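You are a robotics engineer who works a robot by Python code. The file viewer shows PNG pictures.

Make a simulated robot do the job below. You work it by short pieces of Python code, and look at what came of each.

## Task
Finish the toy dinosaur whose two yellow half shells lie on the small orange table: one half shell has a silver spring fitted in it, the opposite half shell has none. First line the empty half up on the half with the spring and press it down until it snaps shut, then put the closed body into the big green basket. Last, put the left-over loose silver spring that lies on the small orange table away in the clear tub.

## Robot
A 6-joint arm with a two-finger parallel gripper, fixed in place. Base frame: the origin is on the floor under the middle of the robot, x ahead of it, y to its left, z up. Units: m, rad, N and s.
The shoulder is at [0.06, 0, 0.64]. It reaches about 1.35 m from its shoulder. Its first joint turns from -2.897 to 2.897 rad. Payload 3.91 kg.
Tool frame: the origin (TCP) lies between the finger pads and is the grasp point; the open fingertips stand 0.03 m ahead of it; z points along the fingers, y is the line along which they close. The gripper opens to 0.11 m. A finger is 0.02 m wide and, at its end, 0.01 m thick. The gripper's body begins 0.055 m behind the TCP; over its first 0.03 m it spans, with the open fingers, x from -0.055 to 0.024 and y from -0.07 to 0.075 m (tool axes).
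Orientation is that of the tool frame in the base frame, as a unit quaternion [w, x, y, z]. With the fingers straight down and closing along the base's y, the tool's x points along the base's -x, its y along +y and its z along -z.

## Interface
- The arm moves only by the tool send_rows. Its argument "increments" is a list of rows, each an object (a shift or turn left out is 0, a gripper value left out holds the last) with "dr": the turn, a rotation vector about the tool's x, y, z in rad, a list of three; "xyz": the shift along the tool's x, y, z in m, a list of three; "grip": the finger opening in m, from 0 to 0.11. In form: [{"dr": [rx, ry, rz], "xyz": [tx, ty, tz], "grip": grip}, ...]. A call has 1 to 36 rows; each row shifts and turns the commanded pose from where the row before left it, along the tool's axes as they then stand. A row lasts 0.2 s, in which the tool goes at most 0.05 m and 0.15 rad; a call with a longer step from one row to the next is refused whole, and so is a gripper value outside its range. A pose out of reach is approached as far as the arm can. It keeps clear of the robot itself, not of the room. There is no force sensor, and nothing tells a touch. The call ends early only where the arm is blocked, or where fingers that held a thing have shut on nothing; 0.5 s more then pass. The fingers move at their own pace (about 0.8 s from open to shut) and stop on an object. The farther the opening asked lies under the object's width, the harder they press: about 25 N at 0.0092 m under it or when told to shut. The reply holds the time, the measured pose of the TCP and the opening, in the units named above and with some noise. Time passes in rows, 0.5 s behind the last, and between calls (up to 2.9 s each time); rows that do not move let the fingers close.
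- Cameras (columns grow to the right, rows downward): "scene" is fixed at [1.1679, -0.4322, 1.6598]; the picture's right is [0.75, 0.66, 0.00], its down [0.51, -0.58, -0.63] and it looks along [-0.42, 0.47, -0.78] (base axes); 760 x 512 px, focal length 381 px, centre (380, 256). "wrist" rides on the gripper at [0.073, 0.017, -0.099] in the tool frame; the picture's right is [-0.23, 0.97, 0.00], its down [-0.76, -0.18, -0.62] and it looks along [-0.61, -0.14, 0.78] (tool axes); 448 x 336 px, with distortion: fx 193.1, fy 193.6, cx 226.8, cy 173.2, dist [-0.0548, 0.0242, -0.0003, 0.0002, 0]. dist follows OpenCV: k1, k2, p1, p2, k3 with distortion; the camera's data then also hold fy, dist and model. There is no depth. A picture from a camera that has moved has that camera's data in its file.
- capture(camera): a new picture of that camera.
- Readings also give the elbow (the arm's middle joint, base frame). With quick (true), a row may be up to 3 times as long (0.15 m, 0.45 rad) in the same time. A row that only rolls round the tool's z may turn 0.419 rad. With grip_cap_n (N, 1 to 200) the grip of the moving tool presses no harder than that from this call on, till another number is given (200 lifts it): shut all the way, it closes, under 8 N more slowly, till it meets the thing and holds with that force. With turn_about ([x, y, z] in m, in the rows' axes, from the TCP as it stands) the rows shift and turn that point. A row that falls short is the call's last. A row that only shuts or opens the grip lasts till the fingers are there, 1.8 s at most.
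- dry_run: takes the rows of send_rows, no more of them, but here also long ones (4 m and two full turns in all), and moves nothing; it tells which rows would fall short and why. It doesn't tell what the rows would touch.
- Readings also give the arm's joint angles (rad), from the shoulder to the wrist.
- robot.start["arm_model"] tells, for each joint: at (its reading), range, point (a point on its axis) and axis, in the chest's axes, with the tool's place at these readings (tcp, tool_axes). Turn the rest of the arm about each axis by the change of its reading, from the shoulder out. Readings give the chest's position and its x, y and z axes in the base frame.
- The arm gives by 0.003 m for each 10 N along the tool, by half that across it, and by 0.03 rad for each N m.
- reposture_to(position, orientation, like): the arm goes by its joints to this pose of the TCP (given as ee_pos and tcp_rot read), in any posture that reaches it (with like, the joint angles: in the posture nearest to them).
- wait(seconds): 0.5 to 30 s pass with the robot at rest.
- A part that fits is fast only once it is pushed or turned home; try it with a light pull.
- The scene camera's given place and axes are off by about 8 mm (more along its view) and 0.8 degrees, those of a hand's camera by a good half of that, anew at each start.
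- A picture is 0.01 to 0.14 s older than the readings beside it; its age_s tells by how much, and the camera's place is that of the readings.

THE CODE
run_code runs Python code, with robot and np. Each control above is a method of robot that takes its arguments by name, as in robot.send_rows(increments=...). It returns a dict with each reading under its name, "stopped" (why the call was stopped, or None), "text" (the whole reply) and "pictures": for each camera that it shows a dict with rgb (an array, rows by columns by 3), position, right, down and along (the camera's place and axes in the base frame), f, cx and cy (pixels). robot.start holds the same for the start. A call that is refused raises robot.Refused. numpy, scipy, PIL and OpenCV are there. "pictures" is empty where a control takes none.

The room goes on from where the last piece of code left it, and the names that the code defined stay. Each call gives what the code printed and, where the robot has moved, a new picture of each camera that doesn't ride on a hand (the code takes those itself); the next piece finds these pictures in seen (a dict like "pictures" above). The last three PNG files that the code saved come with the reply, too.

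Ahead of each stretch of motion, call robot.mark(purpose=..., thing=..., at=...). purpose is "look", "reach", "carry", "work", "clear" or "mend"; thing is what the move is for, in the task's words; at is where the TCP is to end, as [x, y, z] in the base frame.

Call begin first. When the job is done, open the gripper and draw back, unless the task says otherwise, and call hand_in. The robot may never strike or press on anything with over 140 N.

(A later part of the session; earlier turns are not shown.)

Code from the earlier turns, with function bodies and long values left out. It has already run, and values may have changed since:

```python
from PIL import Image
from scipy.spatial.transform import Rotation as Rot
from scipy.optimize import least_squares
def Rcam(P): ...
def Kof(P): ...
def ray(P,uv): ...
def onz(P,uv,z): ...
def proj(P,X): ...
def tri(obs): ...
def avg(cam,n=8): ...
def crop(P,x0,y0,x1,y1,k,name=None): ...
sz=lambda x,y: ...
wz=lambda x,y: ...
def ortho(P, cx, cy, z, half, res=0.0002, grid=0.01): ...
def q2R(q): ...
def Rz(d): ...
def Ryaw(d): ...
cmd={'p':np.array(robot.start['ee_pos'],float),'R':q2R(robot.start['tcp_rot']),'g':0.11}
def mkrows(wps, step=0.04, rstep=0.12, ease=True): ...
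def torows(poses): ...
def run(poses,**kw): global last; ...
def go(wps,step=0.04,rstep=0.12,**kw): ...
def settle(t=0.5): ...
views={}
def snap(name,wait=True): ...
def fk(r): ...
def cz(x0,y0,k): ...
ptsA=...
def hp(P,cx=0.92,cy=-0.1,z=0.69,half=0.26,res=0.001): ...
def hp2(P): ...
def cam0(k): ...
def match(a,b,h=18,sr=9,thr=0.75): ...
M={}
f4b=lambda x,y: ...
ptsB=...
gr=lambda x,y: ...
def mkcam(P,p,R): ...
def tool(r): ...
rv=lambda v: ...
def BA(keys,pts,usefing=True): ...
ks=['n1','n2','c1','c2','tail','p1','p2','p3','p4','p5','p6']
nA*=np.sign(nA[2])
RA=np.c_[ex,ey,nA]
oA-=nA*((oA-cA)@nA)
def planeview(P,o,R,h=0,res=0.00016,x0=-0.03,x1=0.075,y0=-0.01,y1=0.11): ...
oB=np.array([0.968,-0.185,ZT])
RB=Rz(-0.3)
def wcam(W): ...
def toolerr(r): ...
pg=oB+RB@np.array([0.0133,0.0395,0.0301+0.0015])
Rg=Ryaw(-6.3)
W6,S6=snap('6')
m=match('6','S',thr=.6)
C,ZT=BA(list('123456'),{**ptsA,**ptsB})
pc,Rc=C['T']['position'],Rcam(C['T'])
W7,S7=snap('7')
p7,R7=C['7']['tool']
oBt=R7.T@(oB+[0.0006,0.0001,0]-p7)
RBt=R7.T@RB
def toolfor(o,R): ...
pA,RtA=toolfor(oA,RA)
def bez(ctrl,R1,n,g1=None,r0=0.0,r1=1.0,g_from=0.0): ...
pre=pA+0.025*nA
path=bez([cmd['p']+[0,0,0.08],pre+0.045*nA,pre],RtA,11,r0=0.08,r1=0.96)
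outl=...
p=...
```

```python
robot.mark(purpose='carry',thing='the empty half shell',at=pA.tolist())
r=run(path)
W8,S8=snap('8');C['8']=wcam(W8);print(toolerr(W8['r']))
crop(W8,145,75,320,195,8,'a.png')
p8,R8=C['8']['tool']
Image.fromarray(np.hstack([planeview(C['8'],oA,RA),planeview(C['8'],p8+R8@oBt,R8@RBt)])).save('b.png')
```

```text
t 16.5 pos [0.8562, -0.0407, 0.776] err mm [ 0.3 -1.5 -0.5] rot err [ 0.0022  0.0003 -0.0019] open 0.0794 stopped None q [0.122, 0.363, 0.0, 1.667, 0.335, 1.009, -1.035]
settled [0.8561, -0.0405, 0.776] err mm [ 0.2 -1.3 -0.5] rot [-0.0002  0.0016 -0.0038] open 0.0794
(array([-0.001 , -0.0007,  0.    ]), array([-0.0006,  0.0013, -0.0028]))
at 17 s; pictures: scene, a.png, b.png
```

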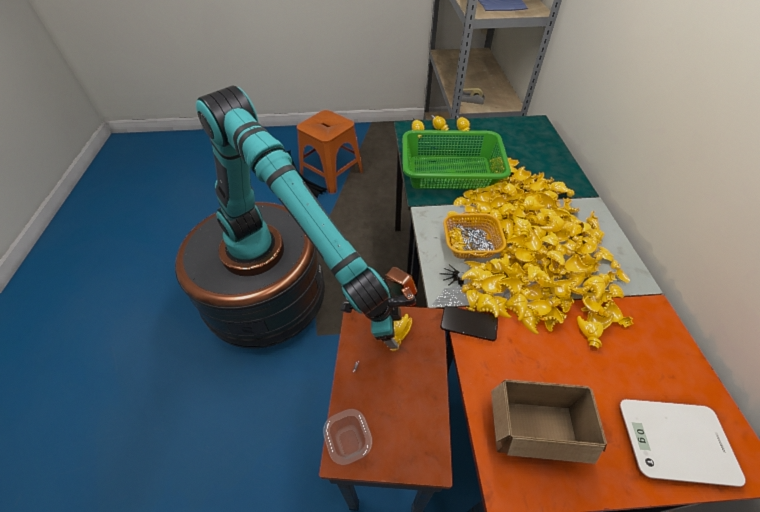

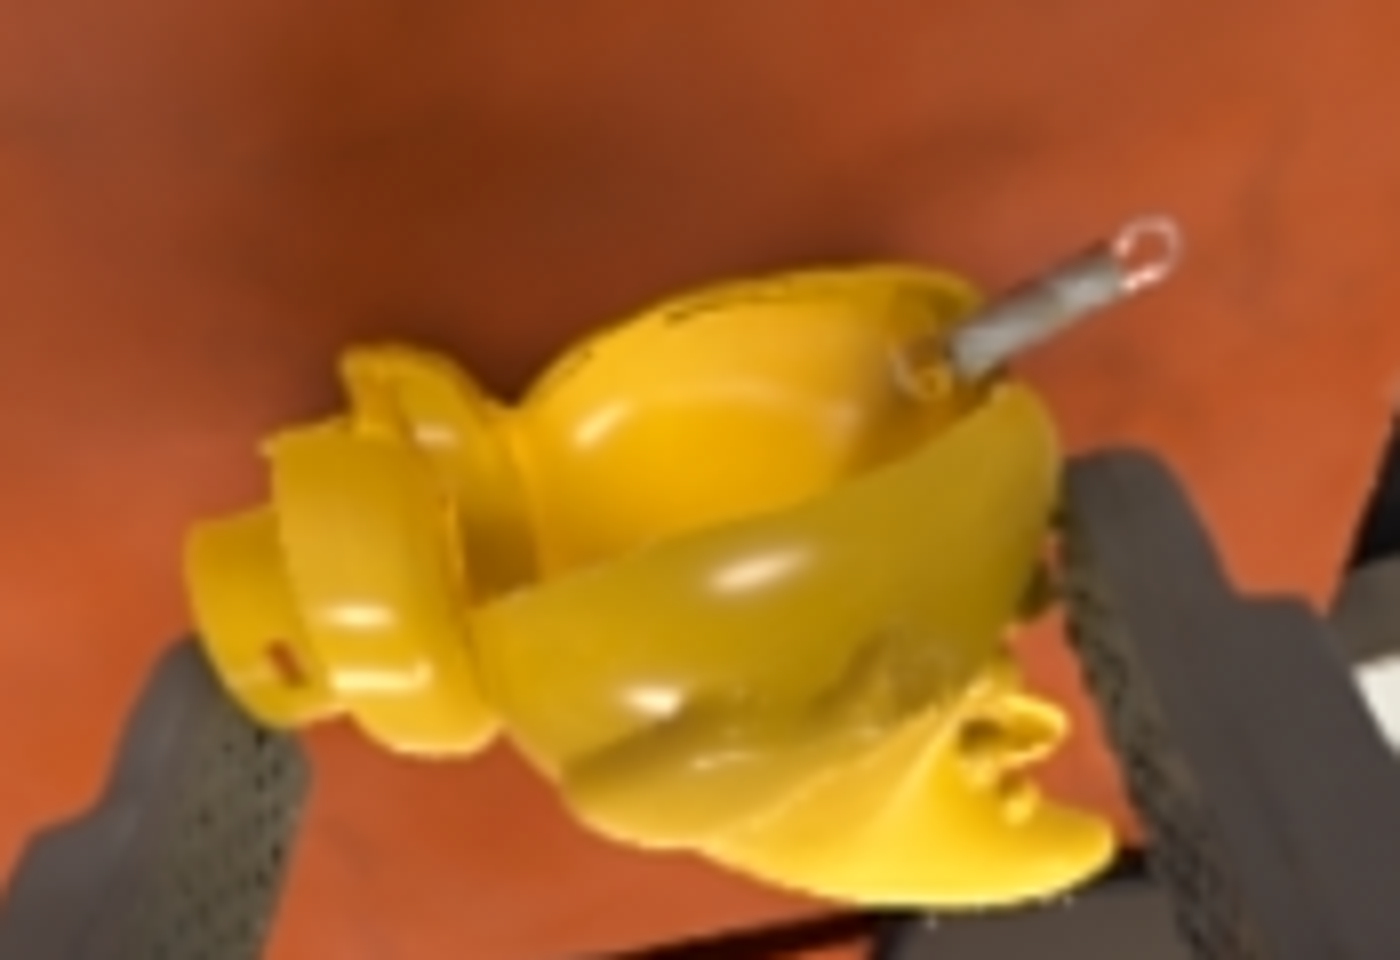

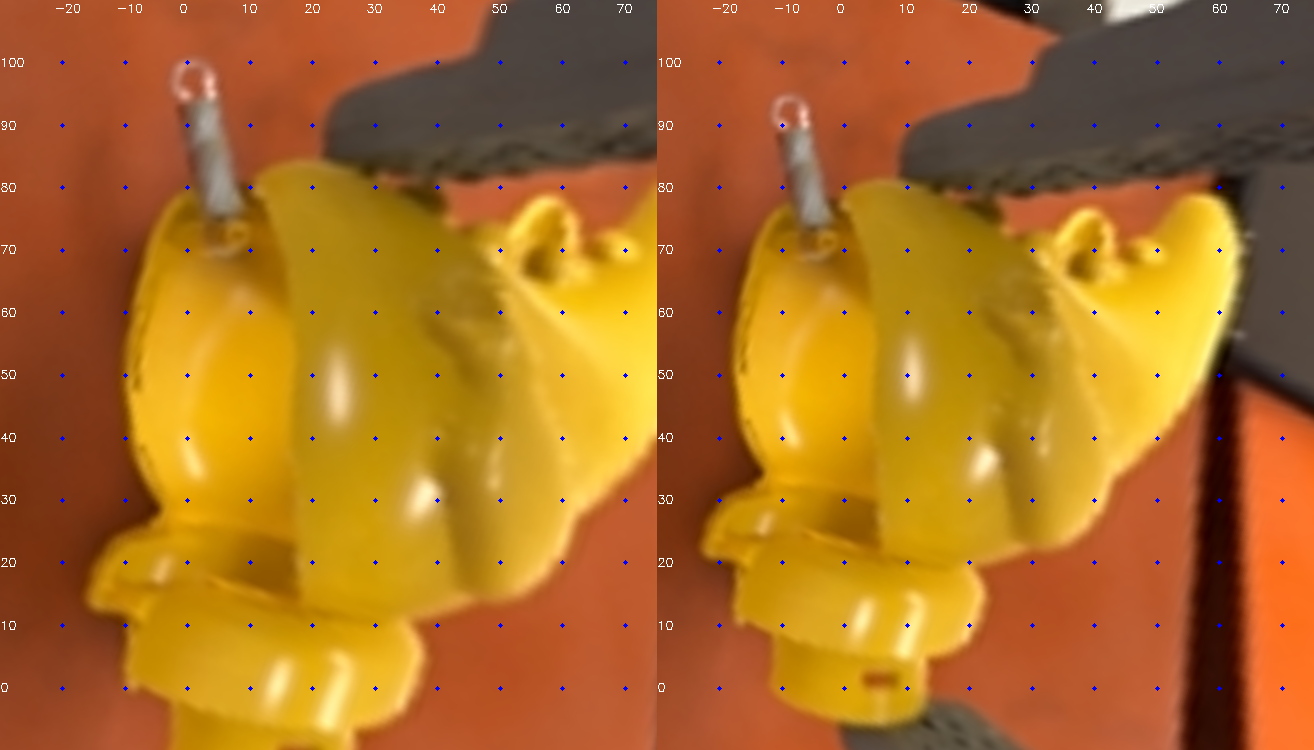

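```python
f8=cz(145,75,8)
for k,uv in dict(ring=(1147,250),n1=(267,447),c1=(347,356),tail=(1059,720),post=(931,380)).items(): ptsA[k]['8']=f8(*uv)
ptsA.pop('top',None)
for a in ['1','2','3','4','5','6']:
    m=match(a,'8',sr=16)
    if len(m): M[a,'8']=m
C7old=C['7']
C,ZT=BA(list('1234568'),{**ptsA,**ptsB});print(ZT)
pc_old,Rc_old=pc,Rc
pc,Rc=C['T']['position'],Rcam(C['T'])
XA={k:tri([(C[c],uv) for c,uv in o.items()])[0] for k,o in ptsA.items()}
Q=np.array([XA[k] for k in ks]);cA=Q.mean(0);nA=np.linalg.svd(Q-cA)[2][2];nA*=np.sign(nA[2])
loc={k:RA.T@(XA[k]-oA) for k in XA}
ex=RA[:,0]-nA*(RA[:,0]@nA);ex/=np.linalg.norm(ex);RA=np.c_[ex,np.cross(nA,ex),nA];oA=(XA['n1']+XA['n2'])/2;oA-=nA*((oA-cA)@nA)
print(nA,oA)
for k in XA: print(k,np.round(RA.T@(XA[k]-oA)*1e3,1))
# keep B fixed relative to the camera
oBt=pc+Rc@Rc_old.T@(oBt-pc_old);RBt=Rc@Rc_old.T@RBt
p8,R8=C['8']['tool']
Image.fromarray(np.hstack([planeview(C['8'],oA,RA),planeview(C['8'],p8+R8@oBt,R8@RBt)])).save('b.png')
Image.fromarray(np.hstack([planeview(C['3'],oA,RA),planeview(C['5'],np.r_[oB[:2],ZT],RB)])).save('a.png')
print('B in A',RA.T@(p8+R8@oBt-oA),np.degrees(Rot.from_matrix(RA.T@R8@RBt).as_rotvec()))
crop(S8,365,300,430,365,12,'c.png')
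```

```text
1 2 59 rms mm 0.24; 1 3 40 rms mm 0.27; 1 4 17 rms mm 0.48; 1 S 59 rms mm 0.58; 2 3 38 rms mm 0.28; 2 4 13 rms mm 0.36; 2 S 52 rms mm 0.57; 3 4 16 rms mm 0.26; 3 S 46 rms mm 0.48; 4 5 24 rms mm 0.27; 4 S 56 rms mm 0.49; 5 S 19 rms mm 0.42; 3 6 5 rms mm 0.46; 4 6 25 rms mm 0.34; 5 6 16 rms mm 0.20; 6 S 21 rms mm 0.51; 1 8 19 rms mm 0.51; 2 8 16 rms mm 0.56; 3 8 5 rms mm 0.78; 4 8 25 rms mm 0.31; 5 8 8 rms mm 0.50; 6 8 7 rms mm 0.28; ring [0.8135 0.0047 0.7208] 0.3
n1 [ 0.8799 -0.0662  0.714 ] 0.5
n2 [ 0.8935 -0.0504  0.7199] 0.5
c1 [ 0.8665 -0.0623  0.7122] 0.7
c2 [ 0.889  -0.0377  0.7216] 0.7
slot [ 0.8839 -0.0519  0.7082] 0.1
tail [0.8653 0.0341 0.7363] 0.9
p1 [ 0.883  -0.0076  0.7304] 0.5
p2 [0.8792 0.011  0.7356] 0.3
p3 [0.8725 0.0266 0.7384] 0.2
p4 [0.8665 0.0256 0.7358] 0.0
p5 [0.8605 0.0072 0.7301] 0.0
post [ 0.8349 -0.0091  0.725 ] 0.1
p6 [0.8385 0.0001 0.7255] 0.1
Bslot [ 0.9677 -0.1784  0.7096] 0.7
Bn1 [ 0.9561 -0.1858  0.6975] 0.1
Bc1 [ 0.9497 -0.1722  0.6993] 0.2
Btop [ 0.9655 -0.1063  0.7039] 0.2
fing 0.20016741105837307
[ 0.0079  0.0014 -0.002  -0.0023  0.0027 -0.0058  0.0045 -0.0045  0.
  0.0111  0.0157 -0.0032  0.0088 -0.0004 -0.0005]
[0.0003 0.0003 0.0011 0.0012 0.0015 0.002  0.0031 0.0033 0.0032 0.0032
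 0.003  0.0021 0.0012 0.0001 0.0011]
[[ 0.0008  0.0002 -0.0006  0.0007  0.0003  0.0004]
 [-0.     -0.0001 -0.0001 -0.0002 -0.0004  0.0007]
 [ 0.      0.0001 -0.     -0.0001  0.0003 -0.0008]
 [-0.      0.0001  0.0008 -0.0004  0.0001 -0.0007]
 [-0.0001  0.0008 -0.0005 -0.     -0.     -0.0001]
 [-0.0001 -0.0004  0.0005 -0.0006  0.     -0.    ]
 [-0.0002 -0.001   0.0001  0.0012  0.0003  0.0005]]
0.6987797925294442
[-0.1496 -0.2568  0.9548] [ 0.8867 -0.0583  0.7168]
ring [-0.  96.7 -1.4]
n1 [-10.8  -0.1   0.4]
n2 [10.8  0.1 -0. ]
c1 [-17.   12.5  -0.3]
c2 [17.5 11.9 -1. ]
slot [ 0.2  5.8 -9.4]
tail [58.4 77.2 -1.9]
p1 [37.9 36.4  0.5]
p2 [50.4 51.6  1.3]
p3 [58.2 66.9  1. ]
p4 [52.9 70.7 -0.3]
p5 [34.3 63.  -0.2]
post [ 4.9 71.7  3. ]
p6 [13.9 75.   0.6]
B in A [-0.003  -0.0005  0.0252] [ 0.1947 -0.5347 -0.2173]
at 17 s; pictures: b.png, a.png, c.png
```

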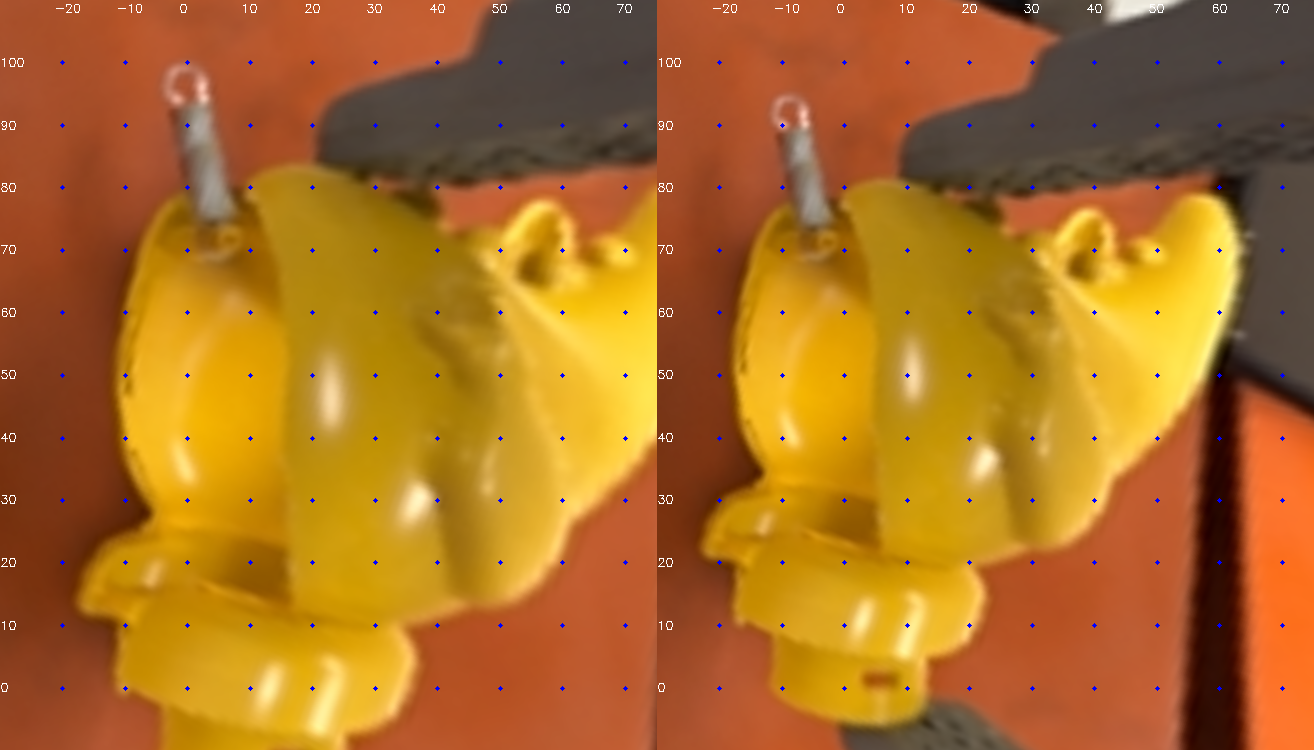

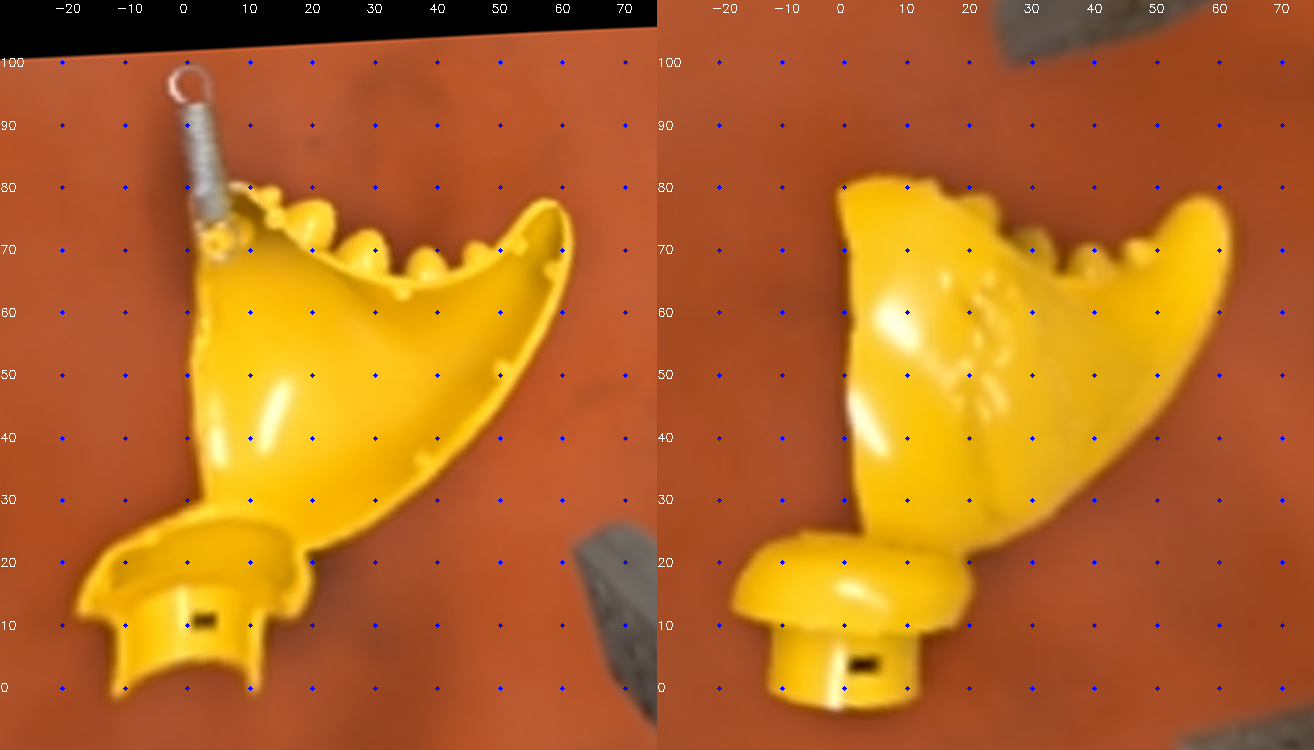

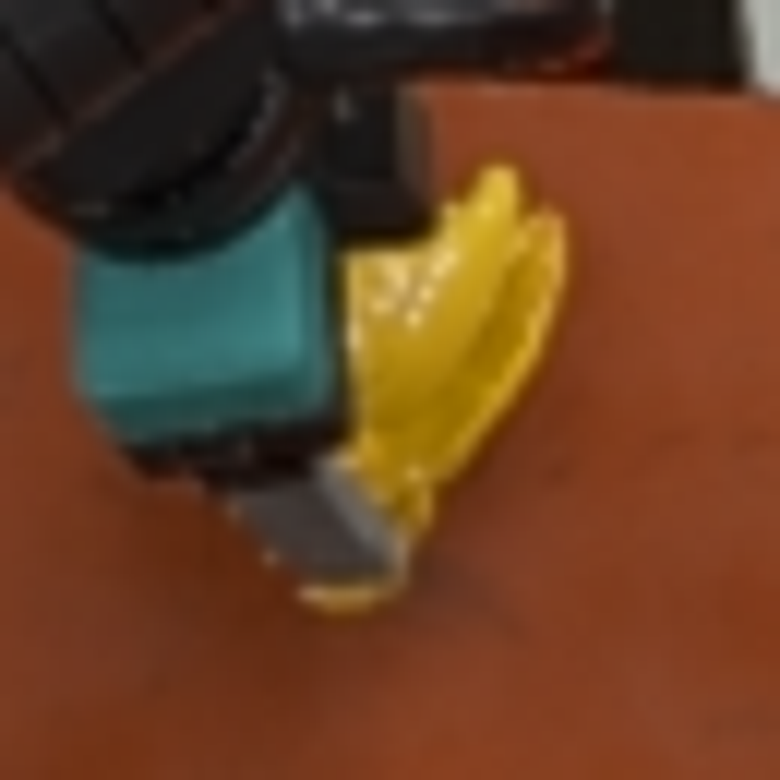

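```python
d=RA@np.array([0.0025,0.0002,-0.019])
Rn=rv(RA@np.radians([-0.1,0.4,0.2]))@cmd['R']
r=go([(cmd['p']+d,Rn,None)],step=0.007)
W9,S9=snap('9');print(toolerr(W9['r']))
def loccam(k,refs=('1','2','4','8')):
    # camera pose of view k from table texture, with the joint model as prior
    W=views[k][0];p0,R0=tool(W['r']);pf,Rf=tool(W8['r']);p0=p0+C['8']['tool'][0]-pf;R0=C['8']['tool'][1]@Rf.T@R0
    ms={a:match(a,k,sr=16) for a in refs};ms={a:m for a,m in ms.items() if len(m)}
    def cam(x):
        R=rv(x[3:])@R0;p=p0+x[:3];Q=mkcam(W,p+R@pc,R@Rc);Q['tool']=(p,R);return Q
    f=lambda x:np.concatenate([x[:3]/0.0007,x[3:]/0.0015]+[((onz(C[a],m[:,:2],ZT)-onz(cam(x),m[:,2:],ZT))[:,:2]).ravel()/0.0006 for a,m in ms.items()])
    s=least_squares(f,np.zeros(6),x_scale=0.001,loss='soft_l1');print('corr',s.x,{a:len(m) for a,m in ms.items()})
    C[k]=cam(s.x);p,R=C[k]['tool']
    print('B in A',RA.T@(p+R@oBt-oA)*1e3,np.degrees(Rot.from_matrix(RA.T@R@RBt).as_rotvec()))
    Image.fromarray(np.hstack([planeview(C[k],oA,RA),planeview(C[k],p+R@oBt,R@RBt)])).save('b.png')
    crop(W,145,75,320,195,8,'a.png');crop(views[k][1],365,300,430,365,12,'c.png')
loccam('9')
```

```text
t 18.1 pos [0.8593, -0.0333, 0.7602] err mm [-0.8 -0.9  1.1] rot err [ 0.0068 -0.0008 -0.007 ] open 0.0794 stopped None q [0.113, 0.379, 0.0, 1.676, 0.339, 0.984, -1.033]
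settled [0.8594, -0.0332, 0.7601] err mm [-0.7 -0.8  1. ] rot [ 0.0068 -0.0008 -0.007 ] open 0.0794
(array([-0.0013, -0.0007,  0.0006]), array([ 0.008 ,  0.0002, -0.0071]))
corr [ 0.0001 -0.0008  0.0009 -0.0008 -0.001   0.0008] {'1': 16, '2': 14, '4': 21, '8': 65}
B in A [-0.6878 -0.4858  7.7969] [ 0.2365 -0.5644 -0.2445]
at 19 s; pictures: scene, b.png, a.png, c.png
```

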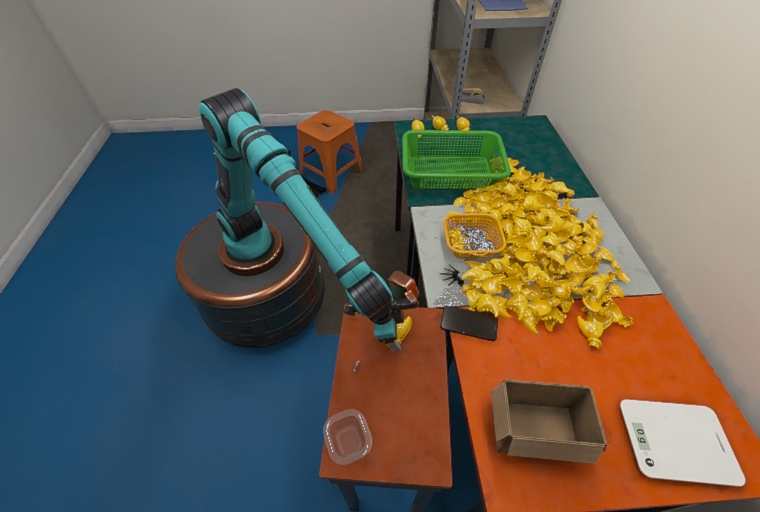

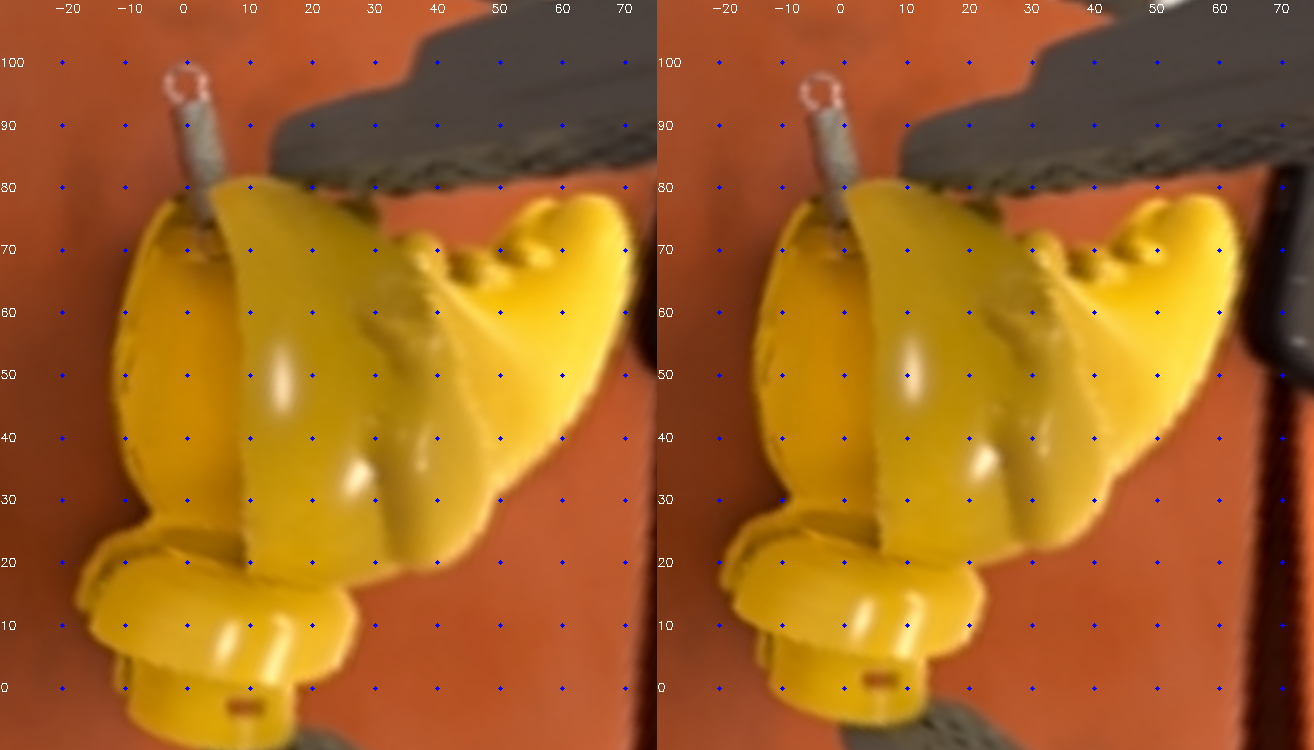

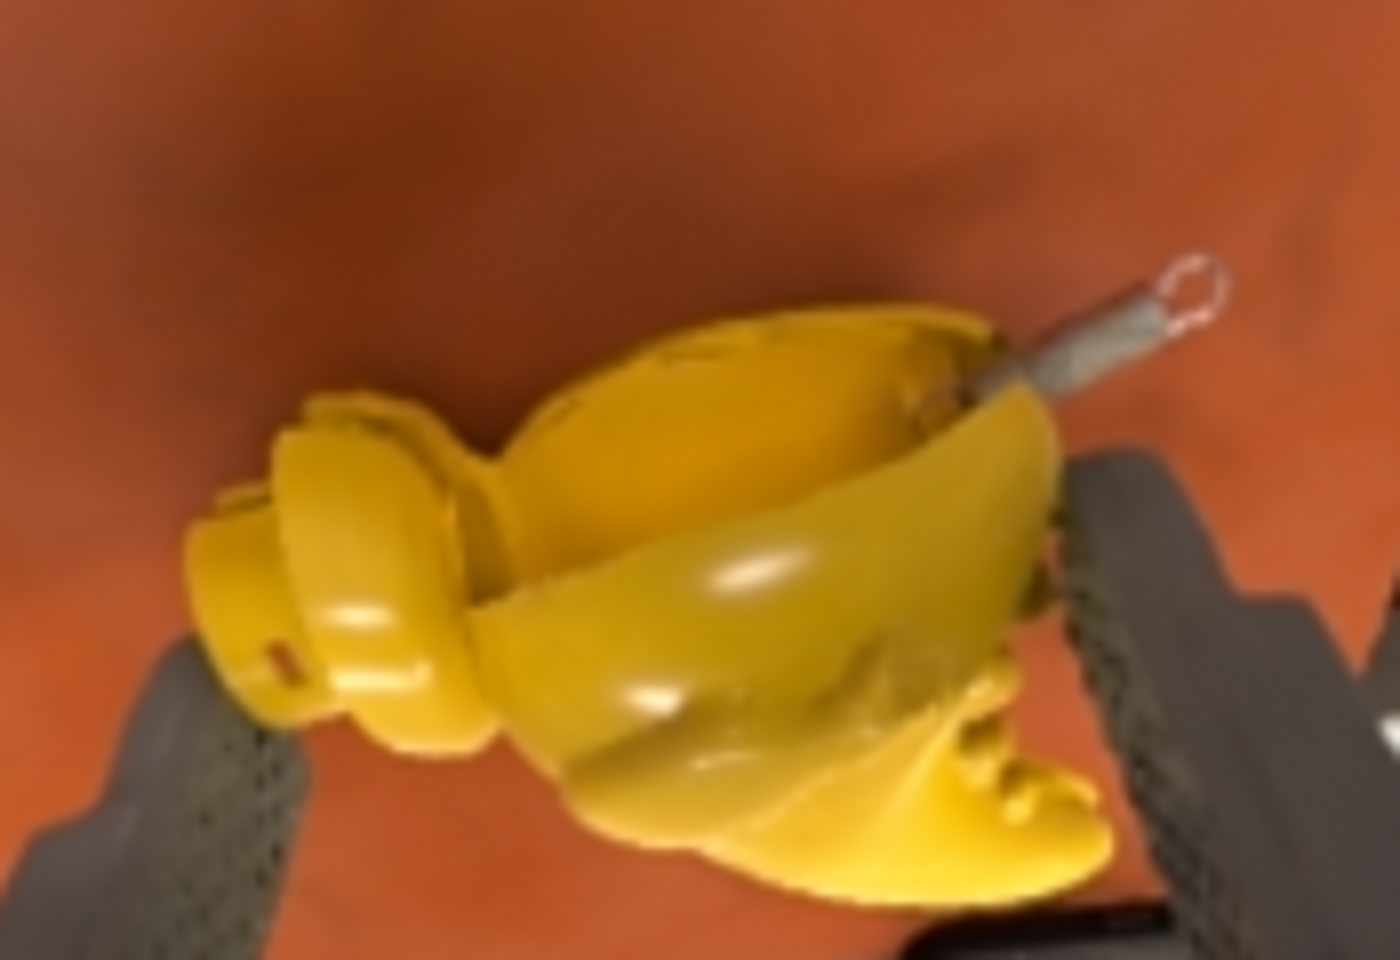

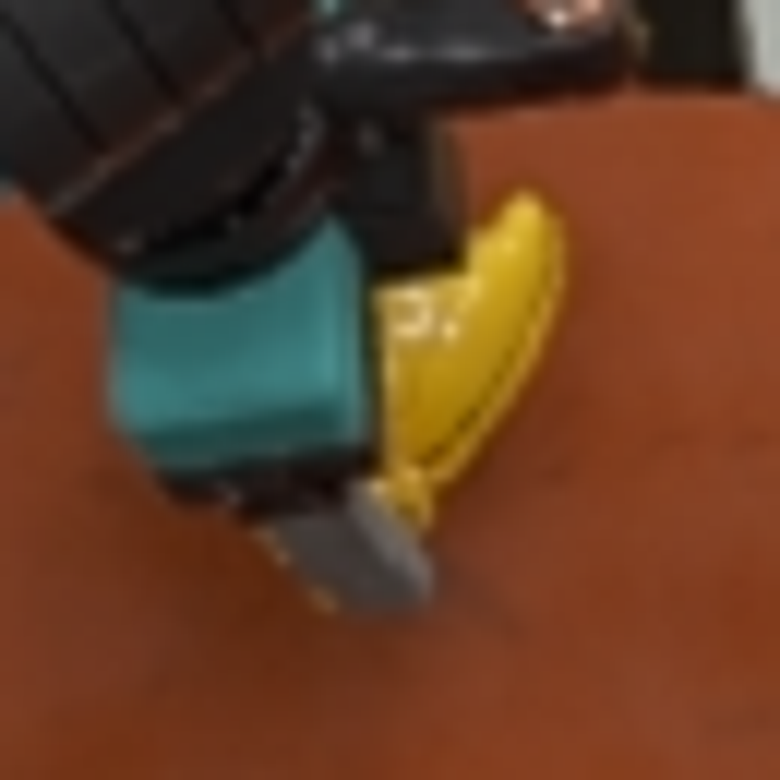

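```python
d=RA@np.array([0.0006,0.0,-0.0085])
r=go([(cmd['p']+d,None,None)],step=0.003)
W10,S10=snap('10');print(toolerr(W10['r']))
loccam('10')
```

```text
t 19.4 pos [0.8587, -0.032, 0.7552] err mm [-3.1 -2.2  4. ] rot err [ 0.0073 -0.0028 -0.0053] open 0.0794 stopped None q [0.112, 0.384, 0.0, 1.679, 0.34, 0.974, -1.037]
settled [0.8588, -0.032, 0.7549] err mm [-3.  -2.2  3.7] rot [ 0.0073 -0.0028 -0.0053] open 0.0794
(array([-0.0018, -0.003 ,  0.0033]), array([ 0.0066, -0.0024, -0.0056]))
corr [ 0.0001  0.0004  0.0002  0.0004  0.0007 -0.0006] {'1': 16, '2': 13, '4': 19, '8': 62}
B in A [-0.5634 -0.7616  1.5377] [ 0.1898 -0.5866 -0.2293]
at 20 s; pictures: scene, b.png, a.png, c.png
```

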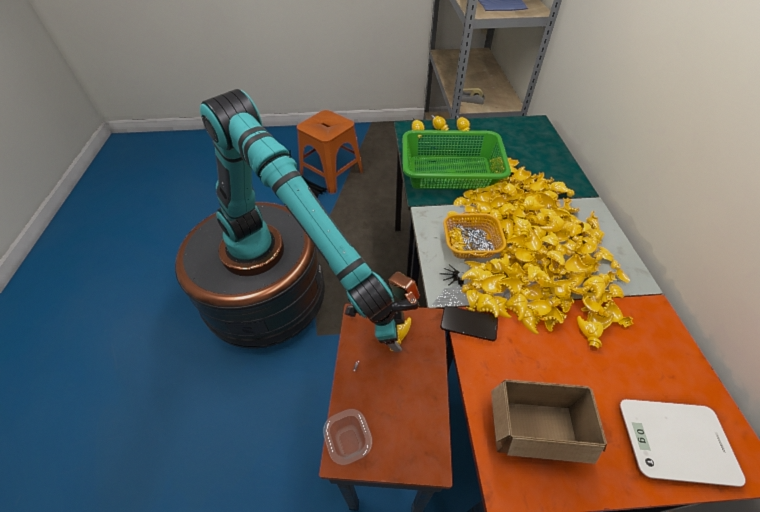

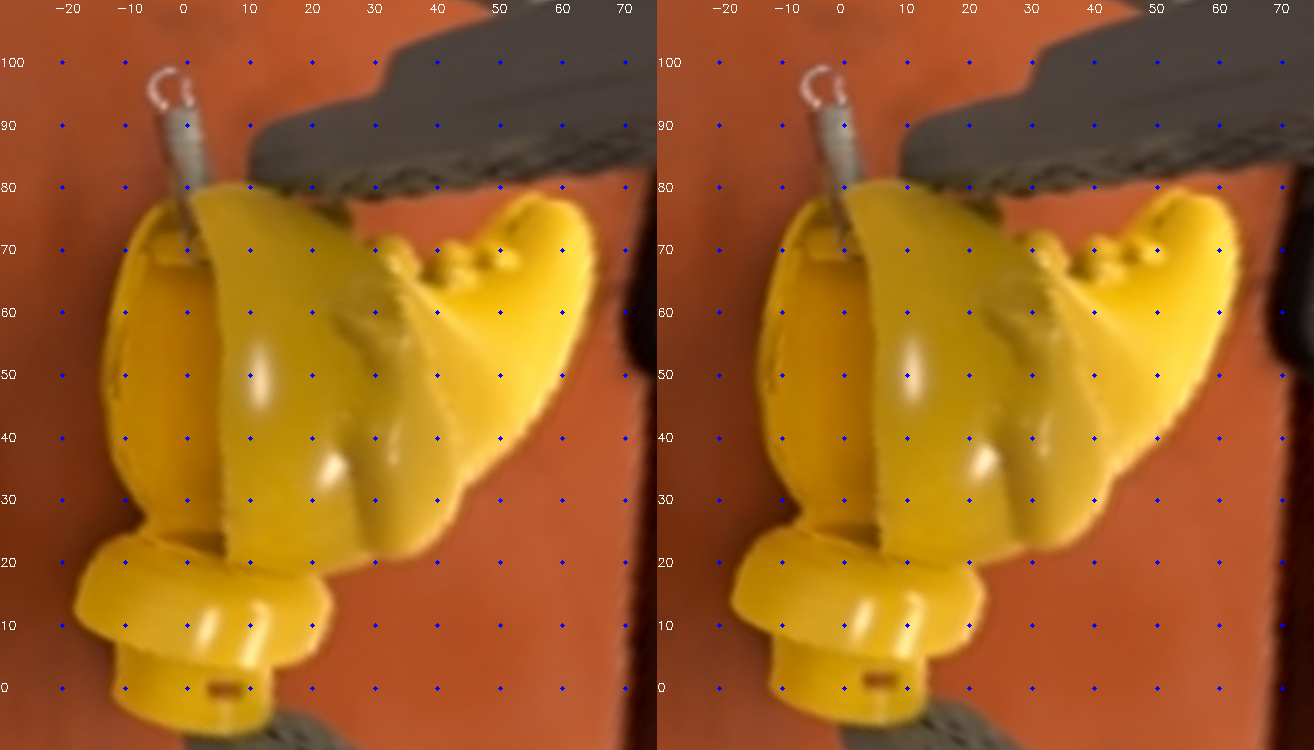

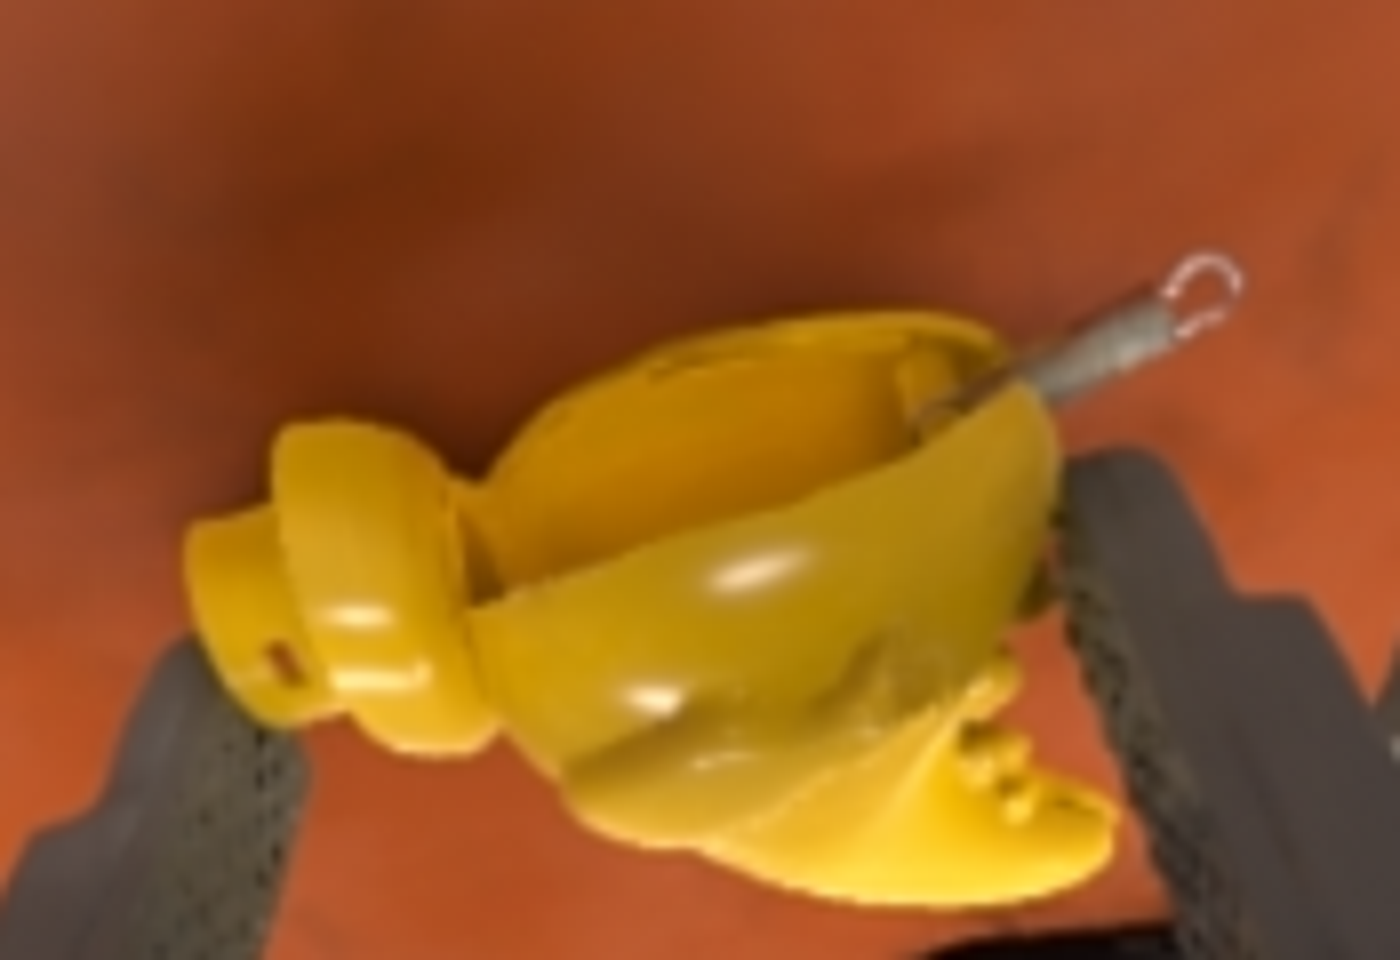

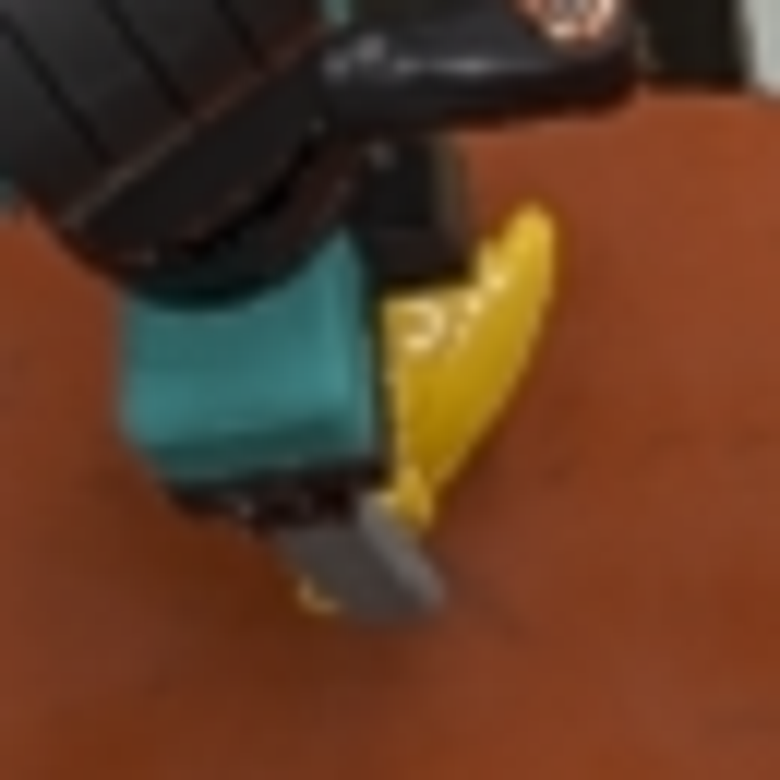

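```python
d=RA@np.array([-0.0008,-0.0001,-0.008])
robot.mark(purpose='work',thing='the empty half shell',at=(cmd['p']+d).tolist())
r=go([(cmd['p']+d,None,None)],step=0.0021)
W11,S11=snap('11');e=toolerr(W11['r']);print(RA.T@e[0],RA.T@e[1])
loccam('11')
```

```text
t 21.1 pos [0.8602, -0.0303, 0.7529] err mm [-2.4 -1.9  9.6] rot err [0.0089 0.0011 0.0043] open 0.0791 stopped None q [0.11, 0.391, 0.0, 1.674, 0.342, 0.979, -1.045]
settled [0.8604, -0.0303, 0.7529] err mm [-2.2 -1.9  9.6] rot [0.009  0.0016 0.0018] open 0.0791
[ 0.0009 -0.0002  0.0097] [ 0.0073 -0.0059  0.0018]
corr [-0.0006 -0.0001  0.0001  0.0001  0.      0.    ] {'1': 16, '2': 14, '4': 17, '8': 58}
B in A [ 1.284  -0.3769 -1.0089] [ 0.5336 -0.5452  0.2504]
at 22 s; pictures: scene, b.png, a.png, c.png
```

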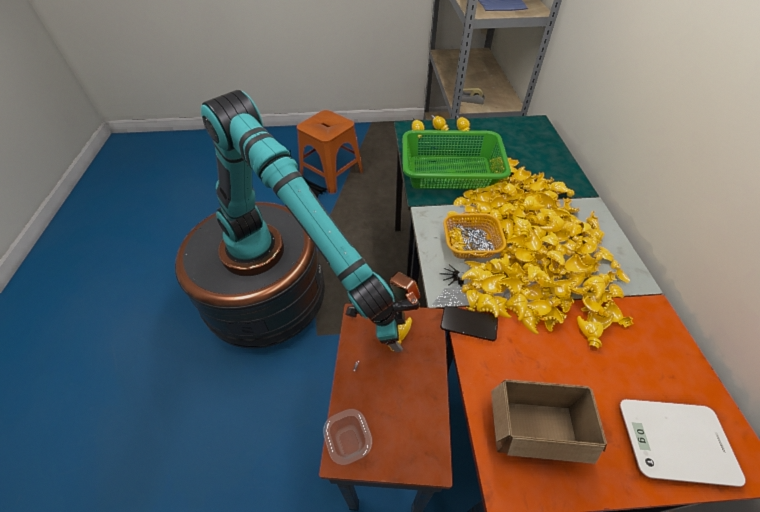

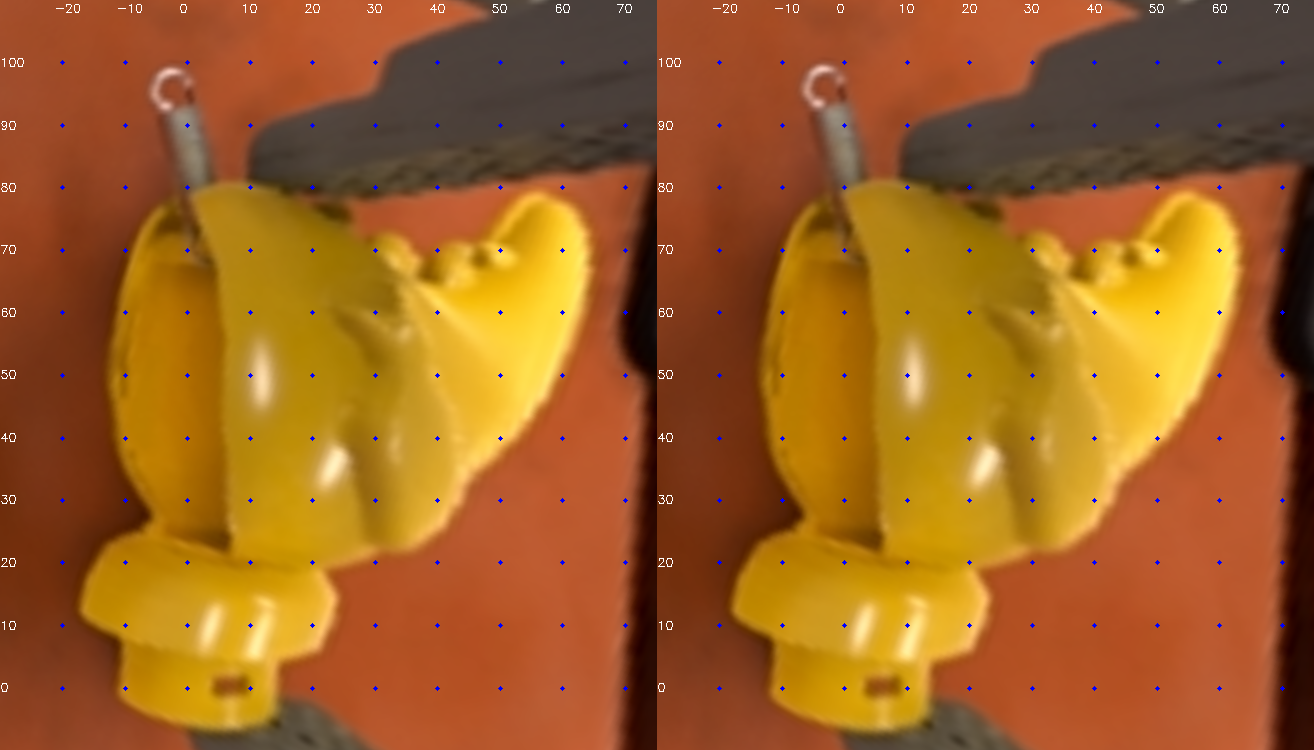

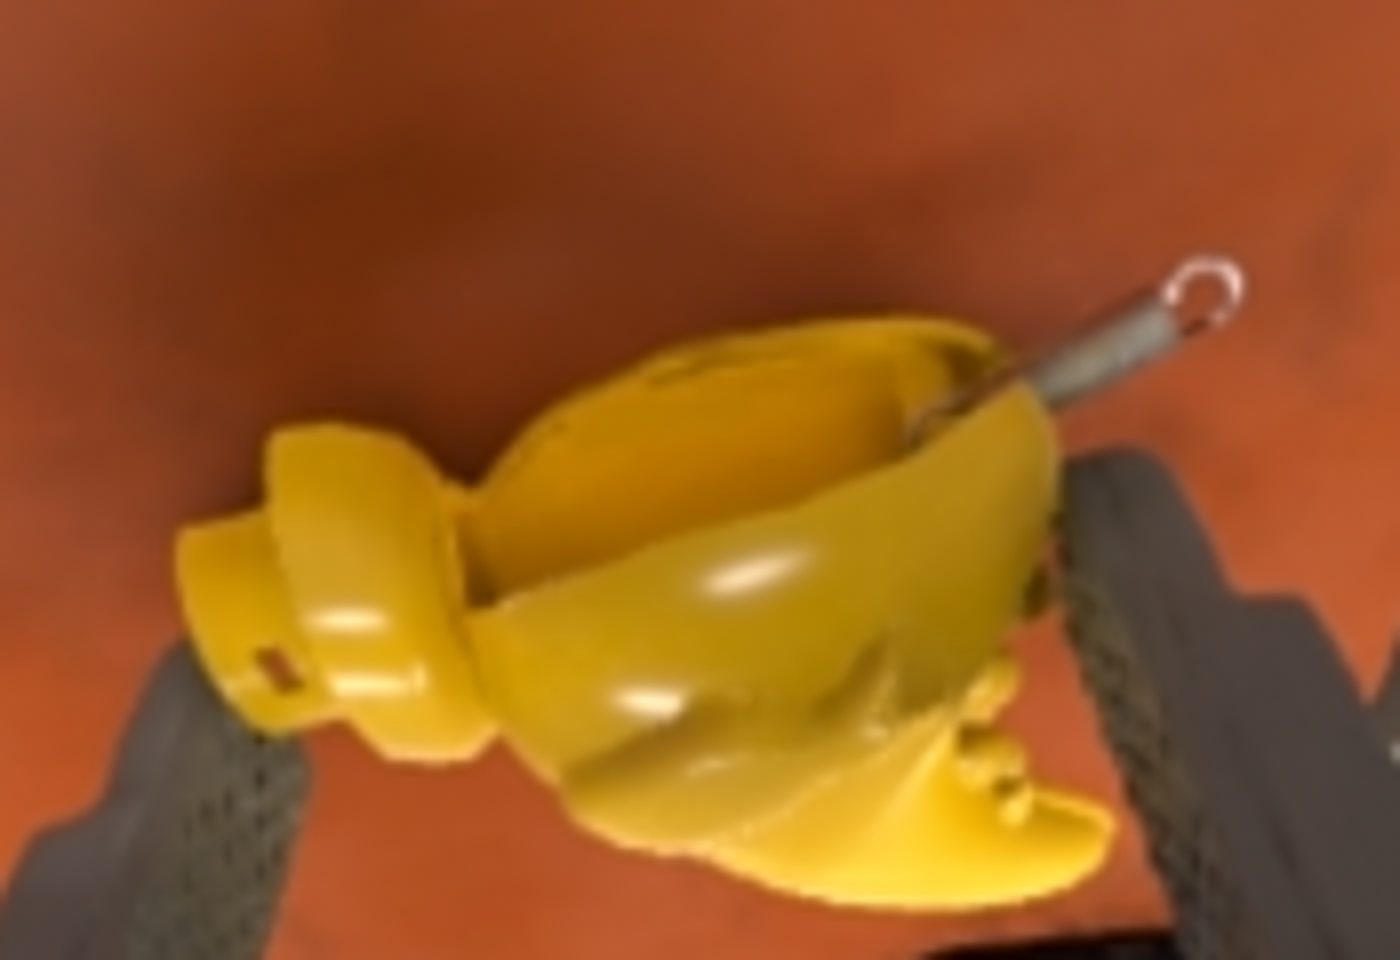

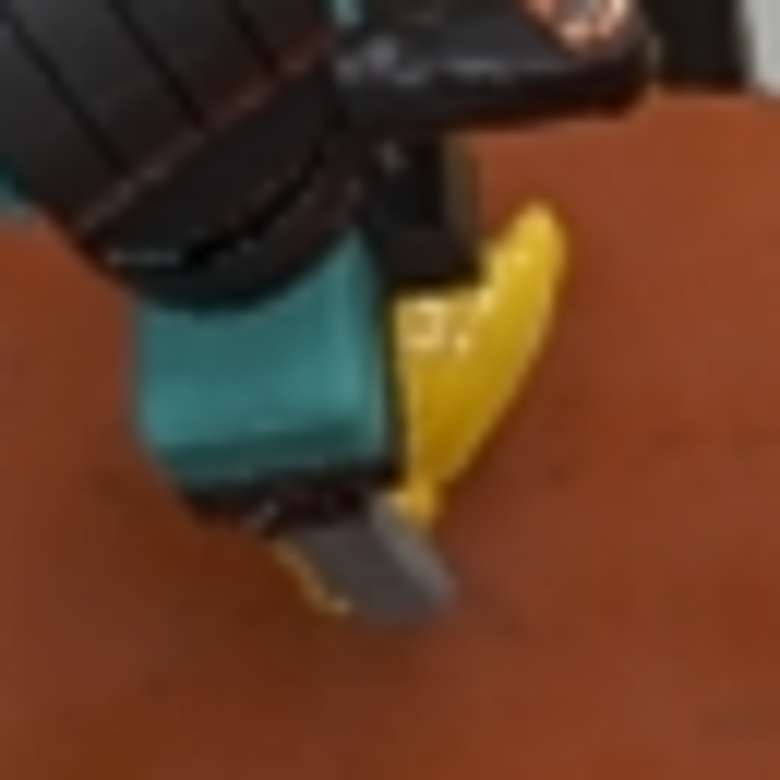

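```python
def enh(P,x0,y0,x1,y1,k):
    return np.array(Image.fromarray(P['rgb'][y0:y1,x0:x1]).resize(((x1-x0)*k,(y1-y0)*k),Image.LANCZOS))
Image.fromarray(np.hstack([enh(W,250,100,305,192,9) for W in (W9,W10,W11)])).save('a.png')
Image.fromarray(np.hstack([enh(W,163,112,218,175,9) for W in (W9,W10,W11)])).save('b.png')
Image.fromarray(np.hstack([enh(W,385,310,418,357,14) for W in (S9,S10,S11)])).save('c.png')
```

```text
at 22 s; pictures: a.png, b.png, c.png
```

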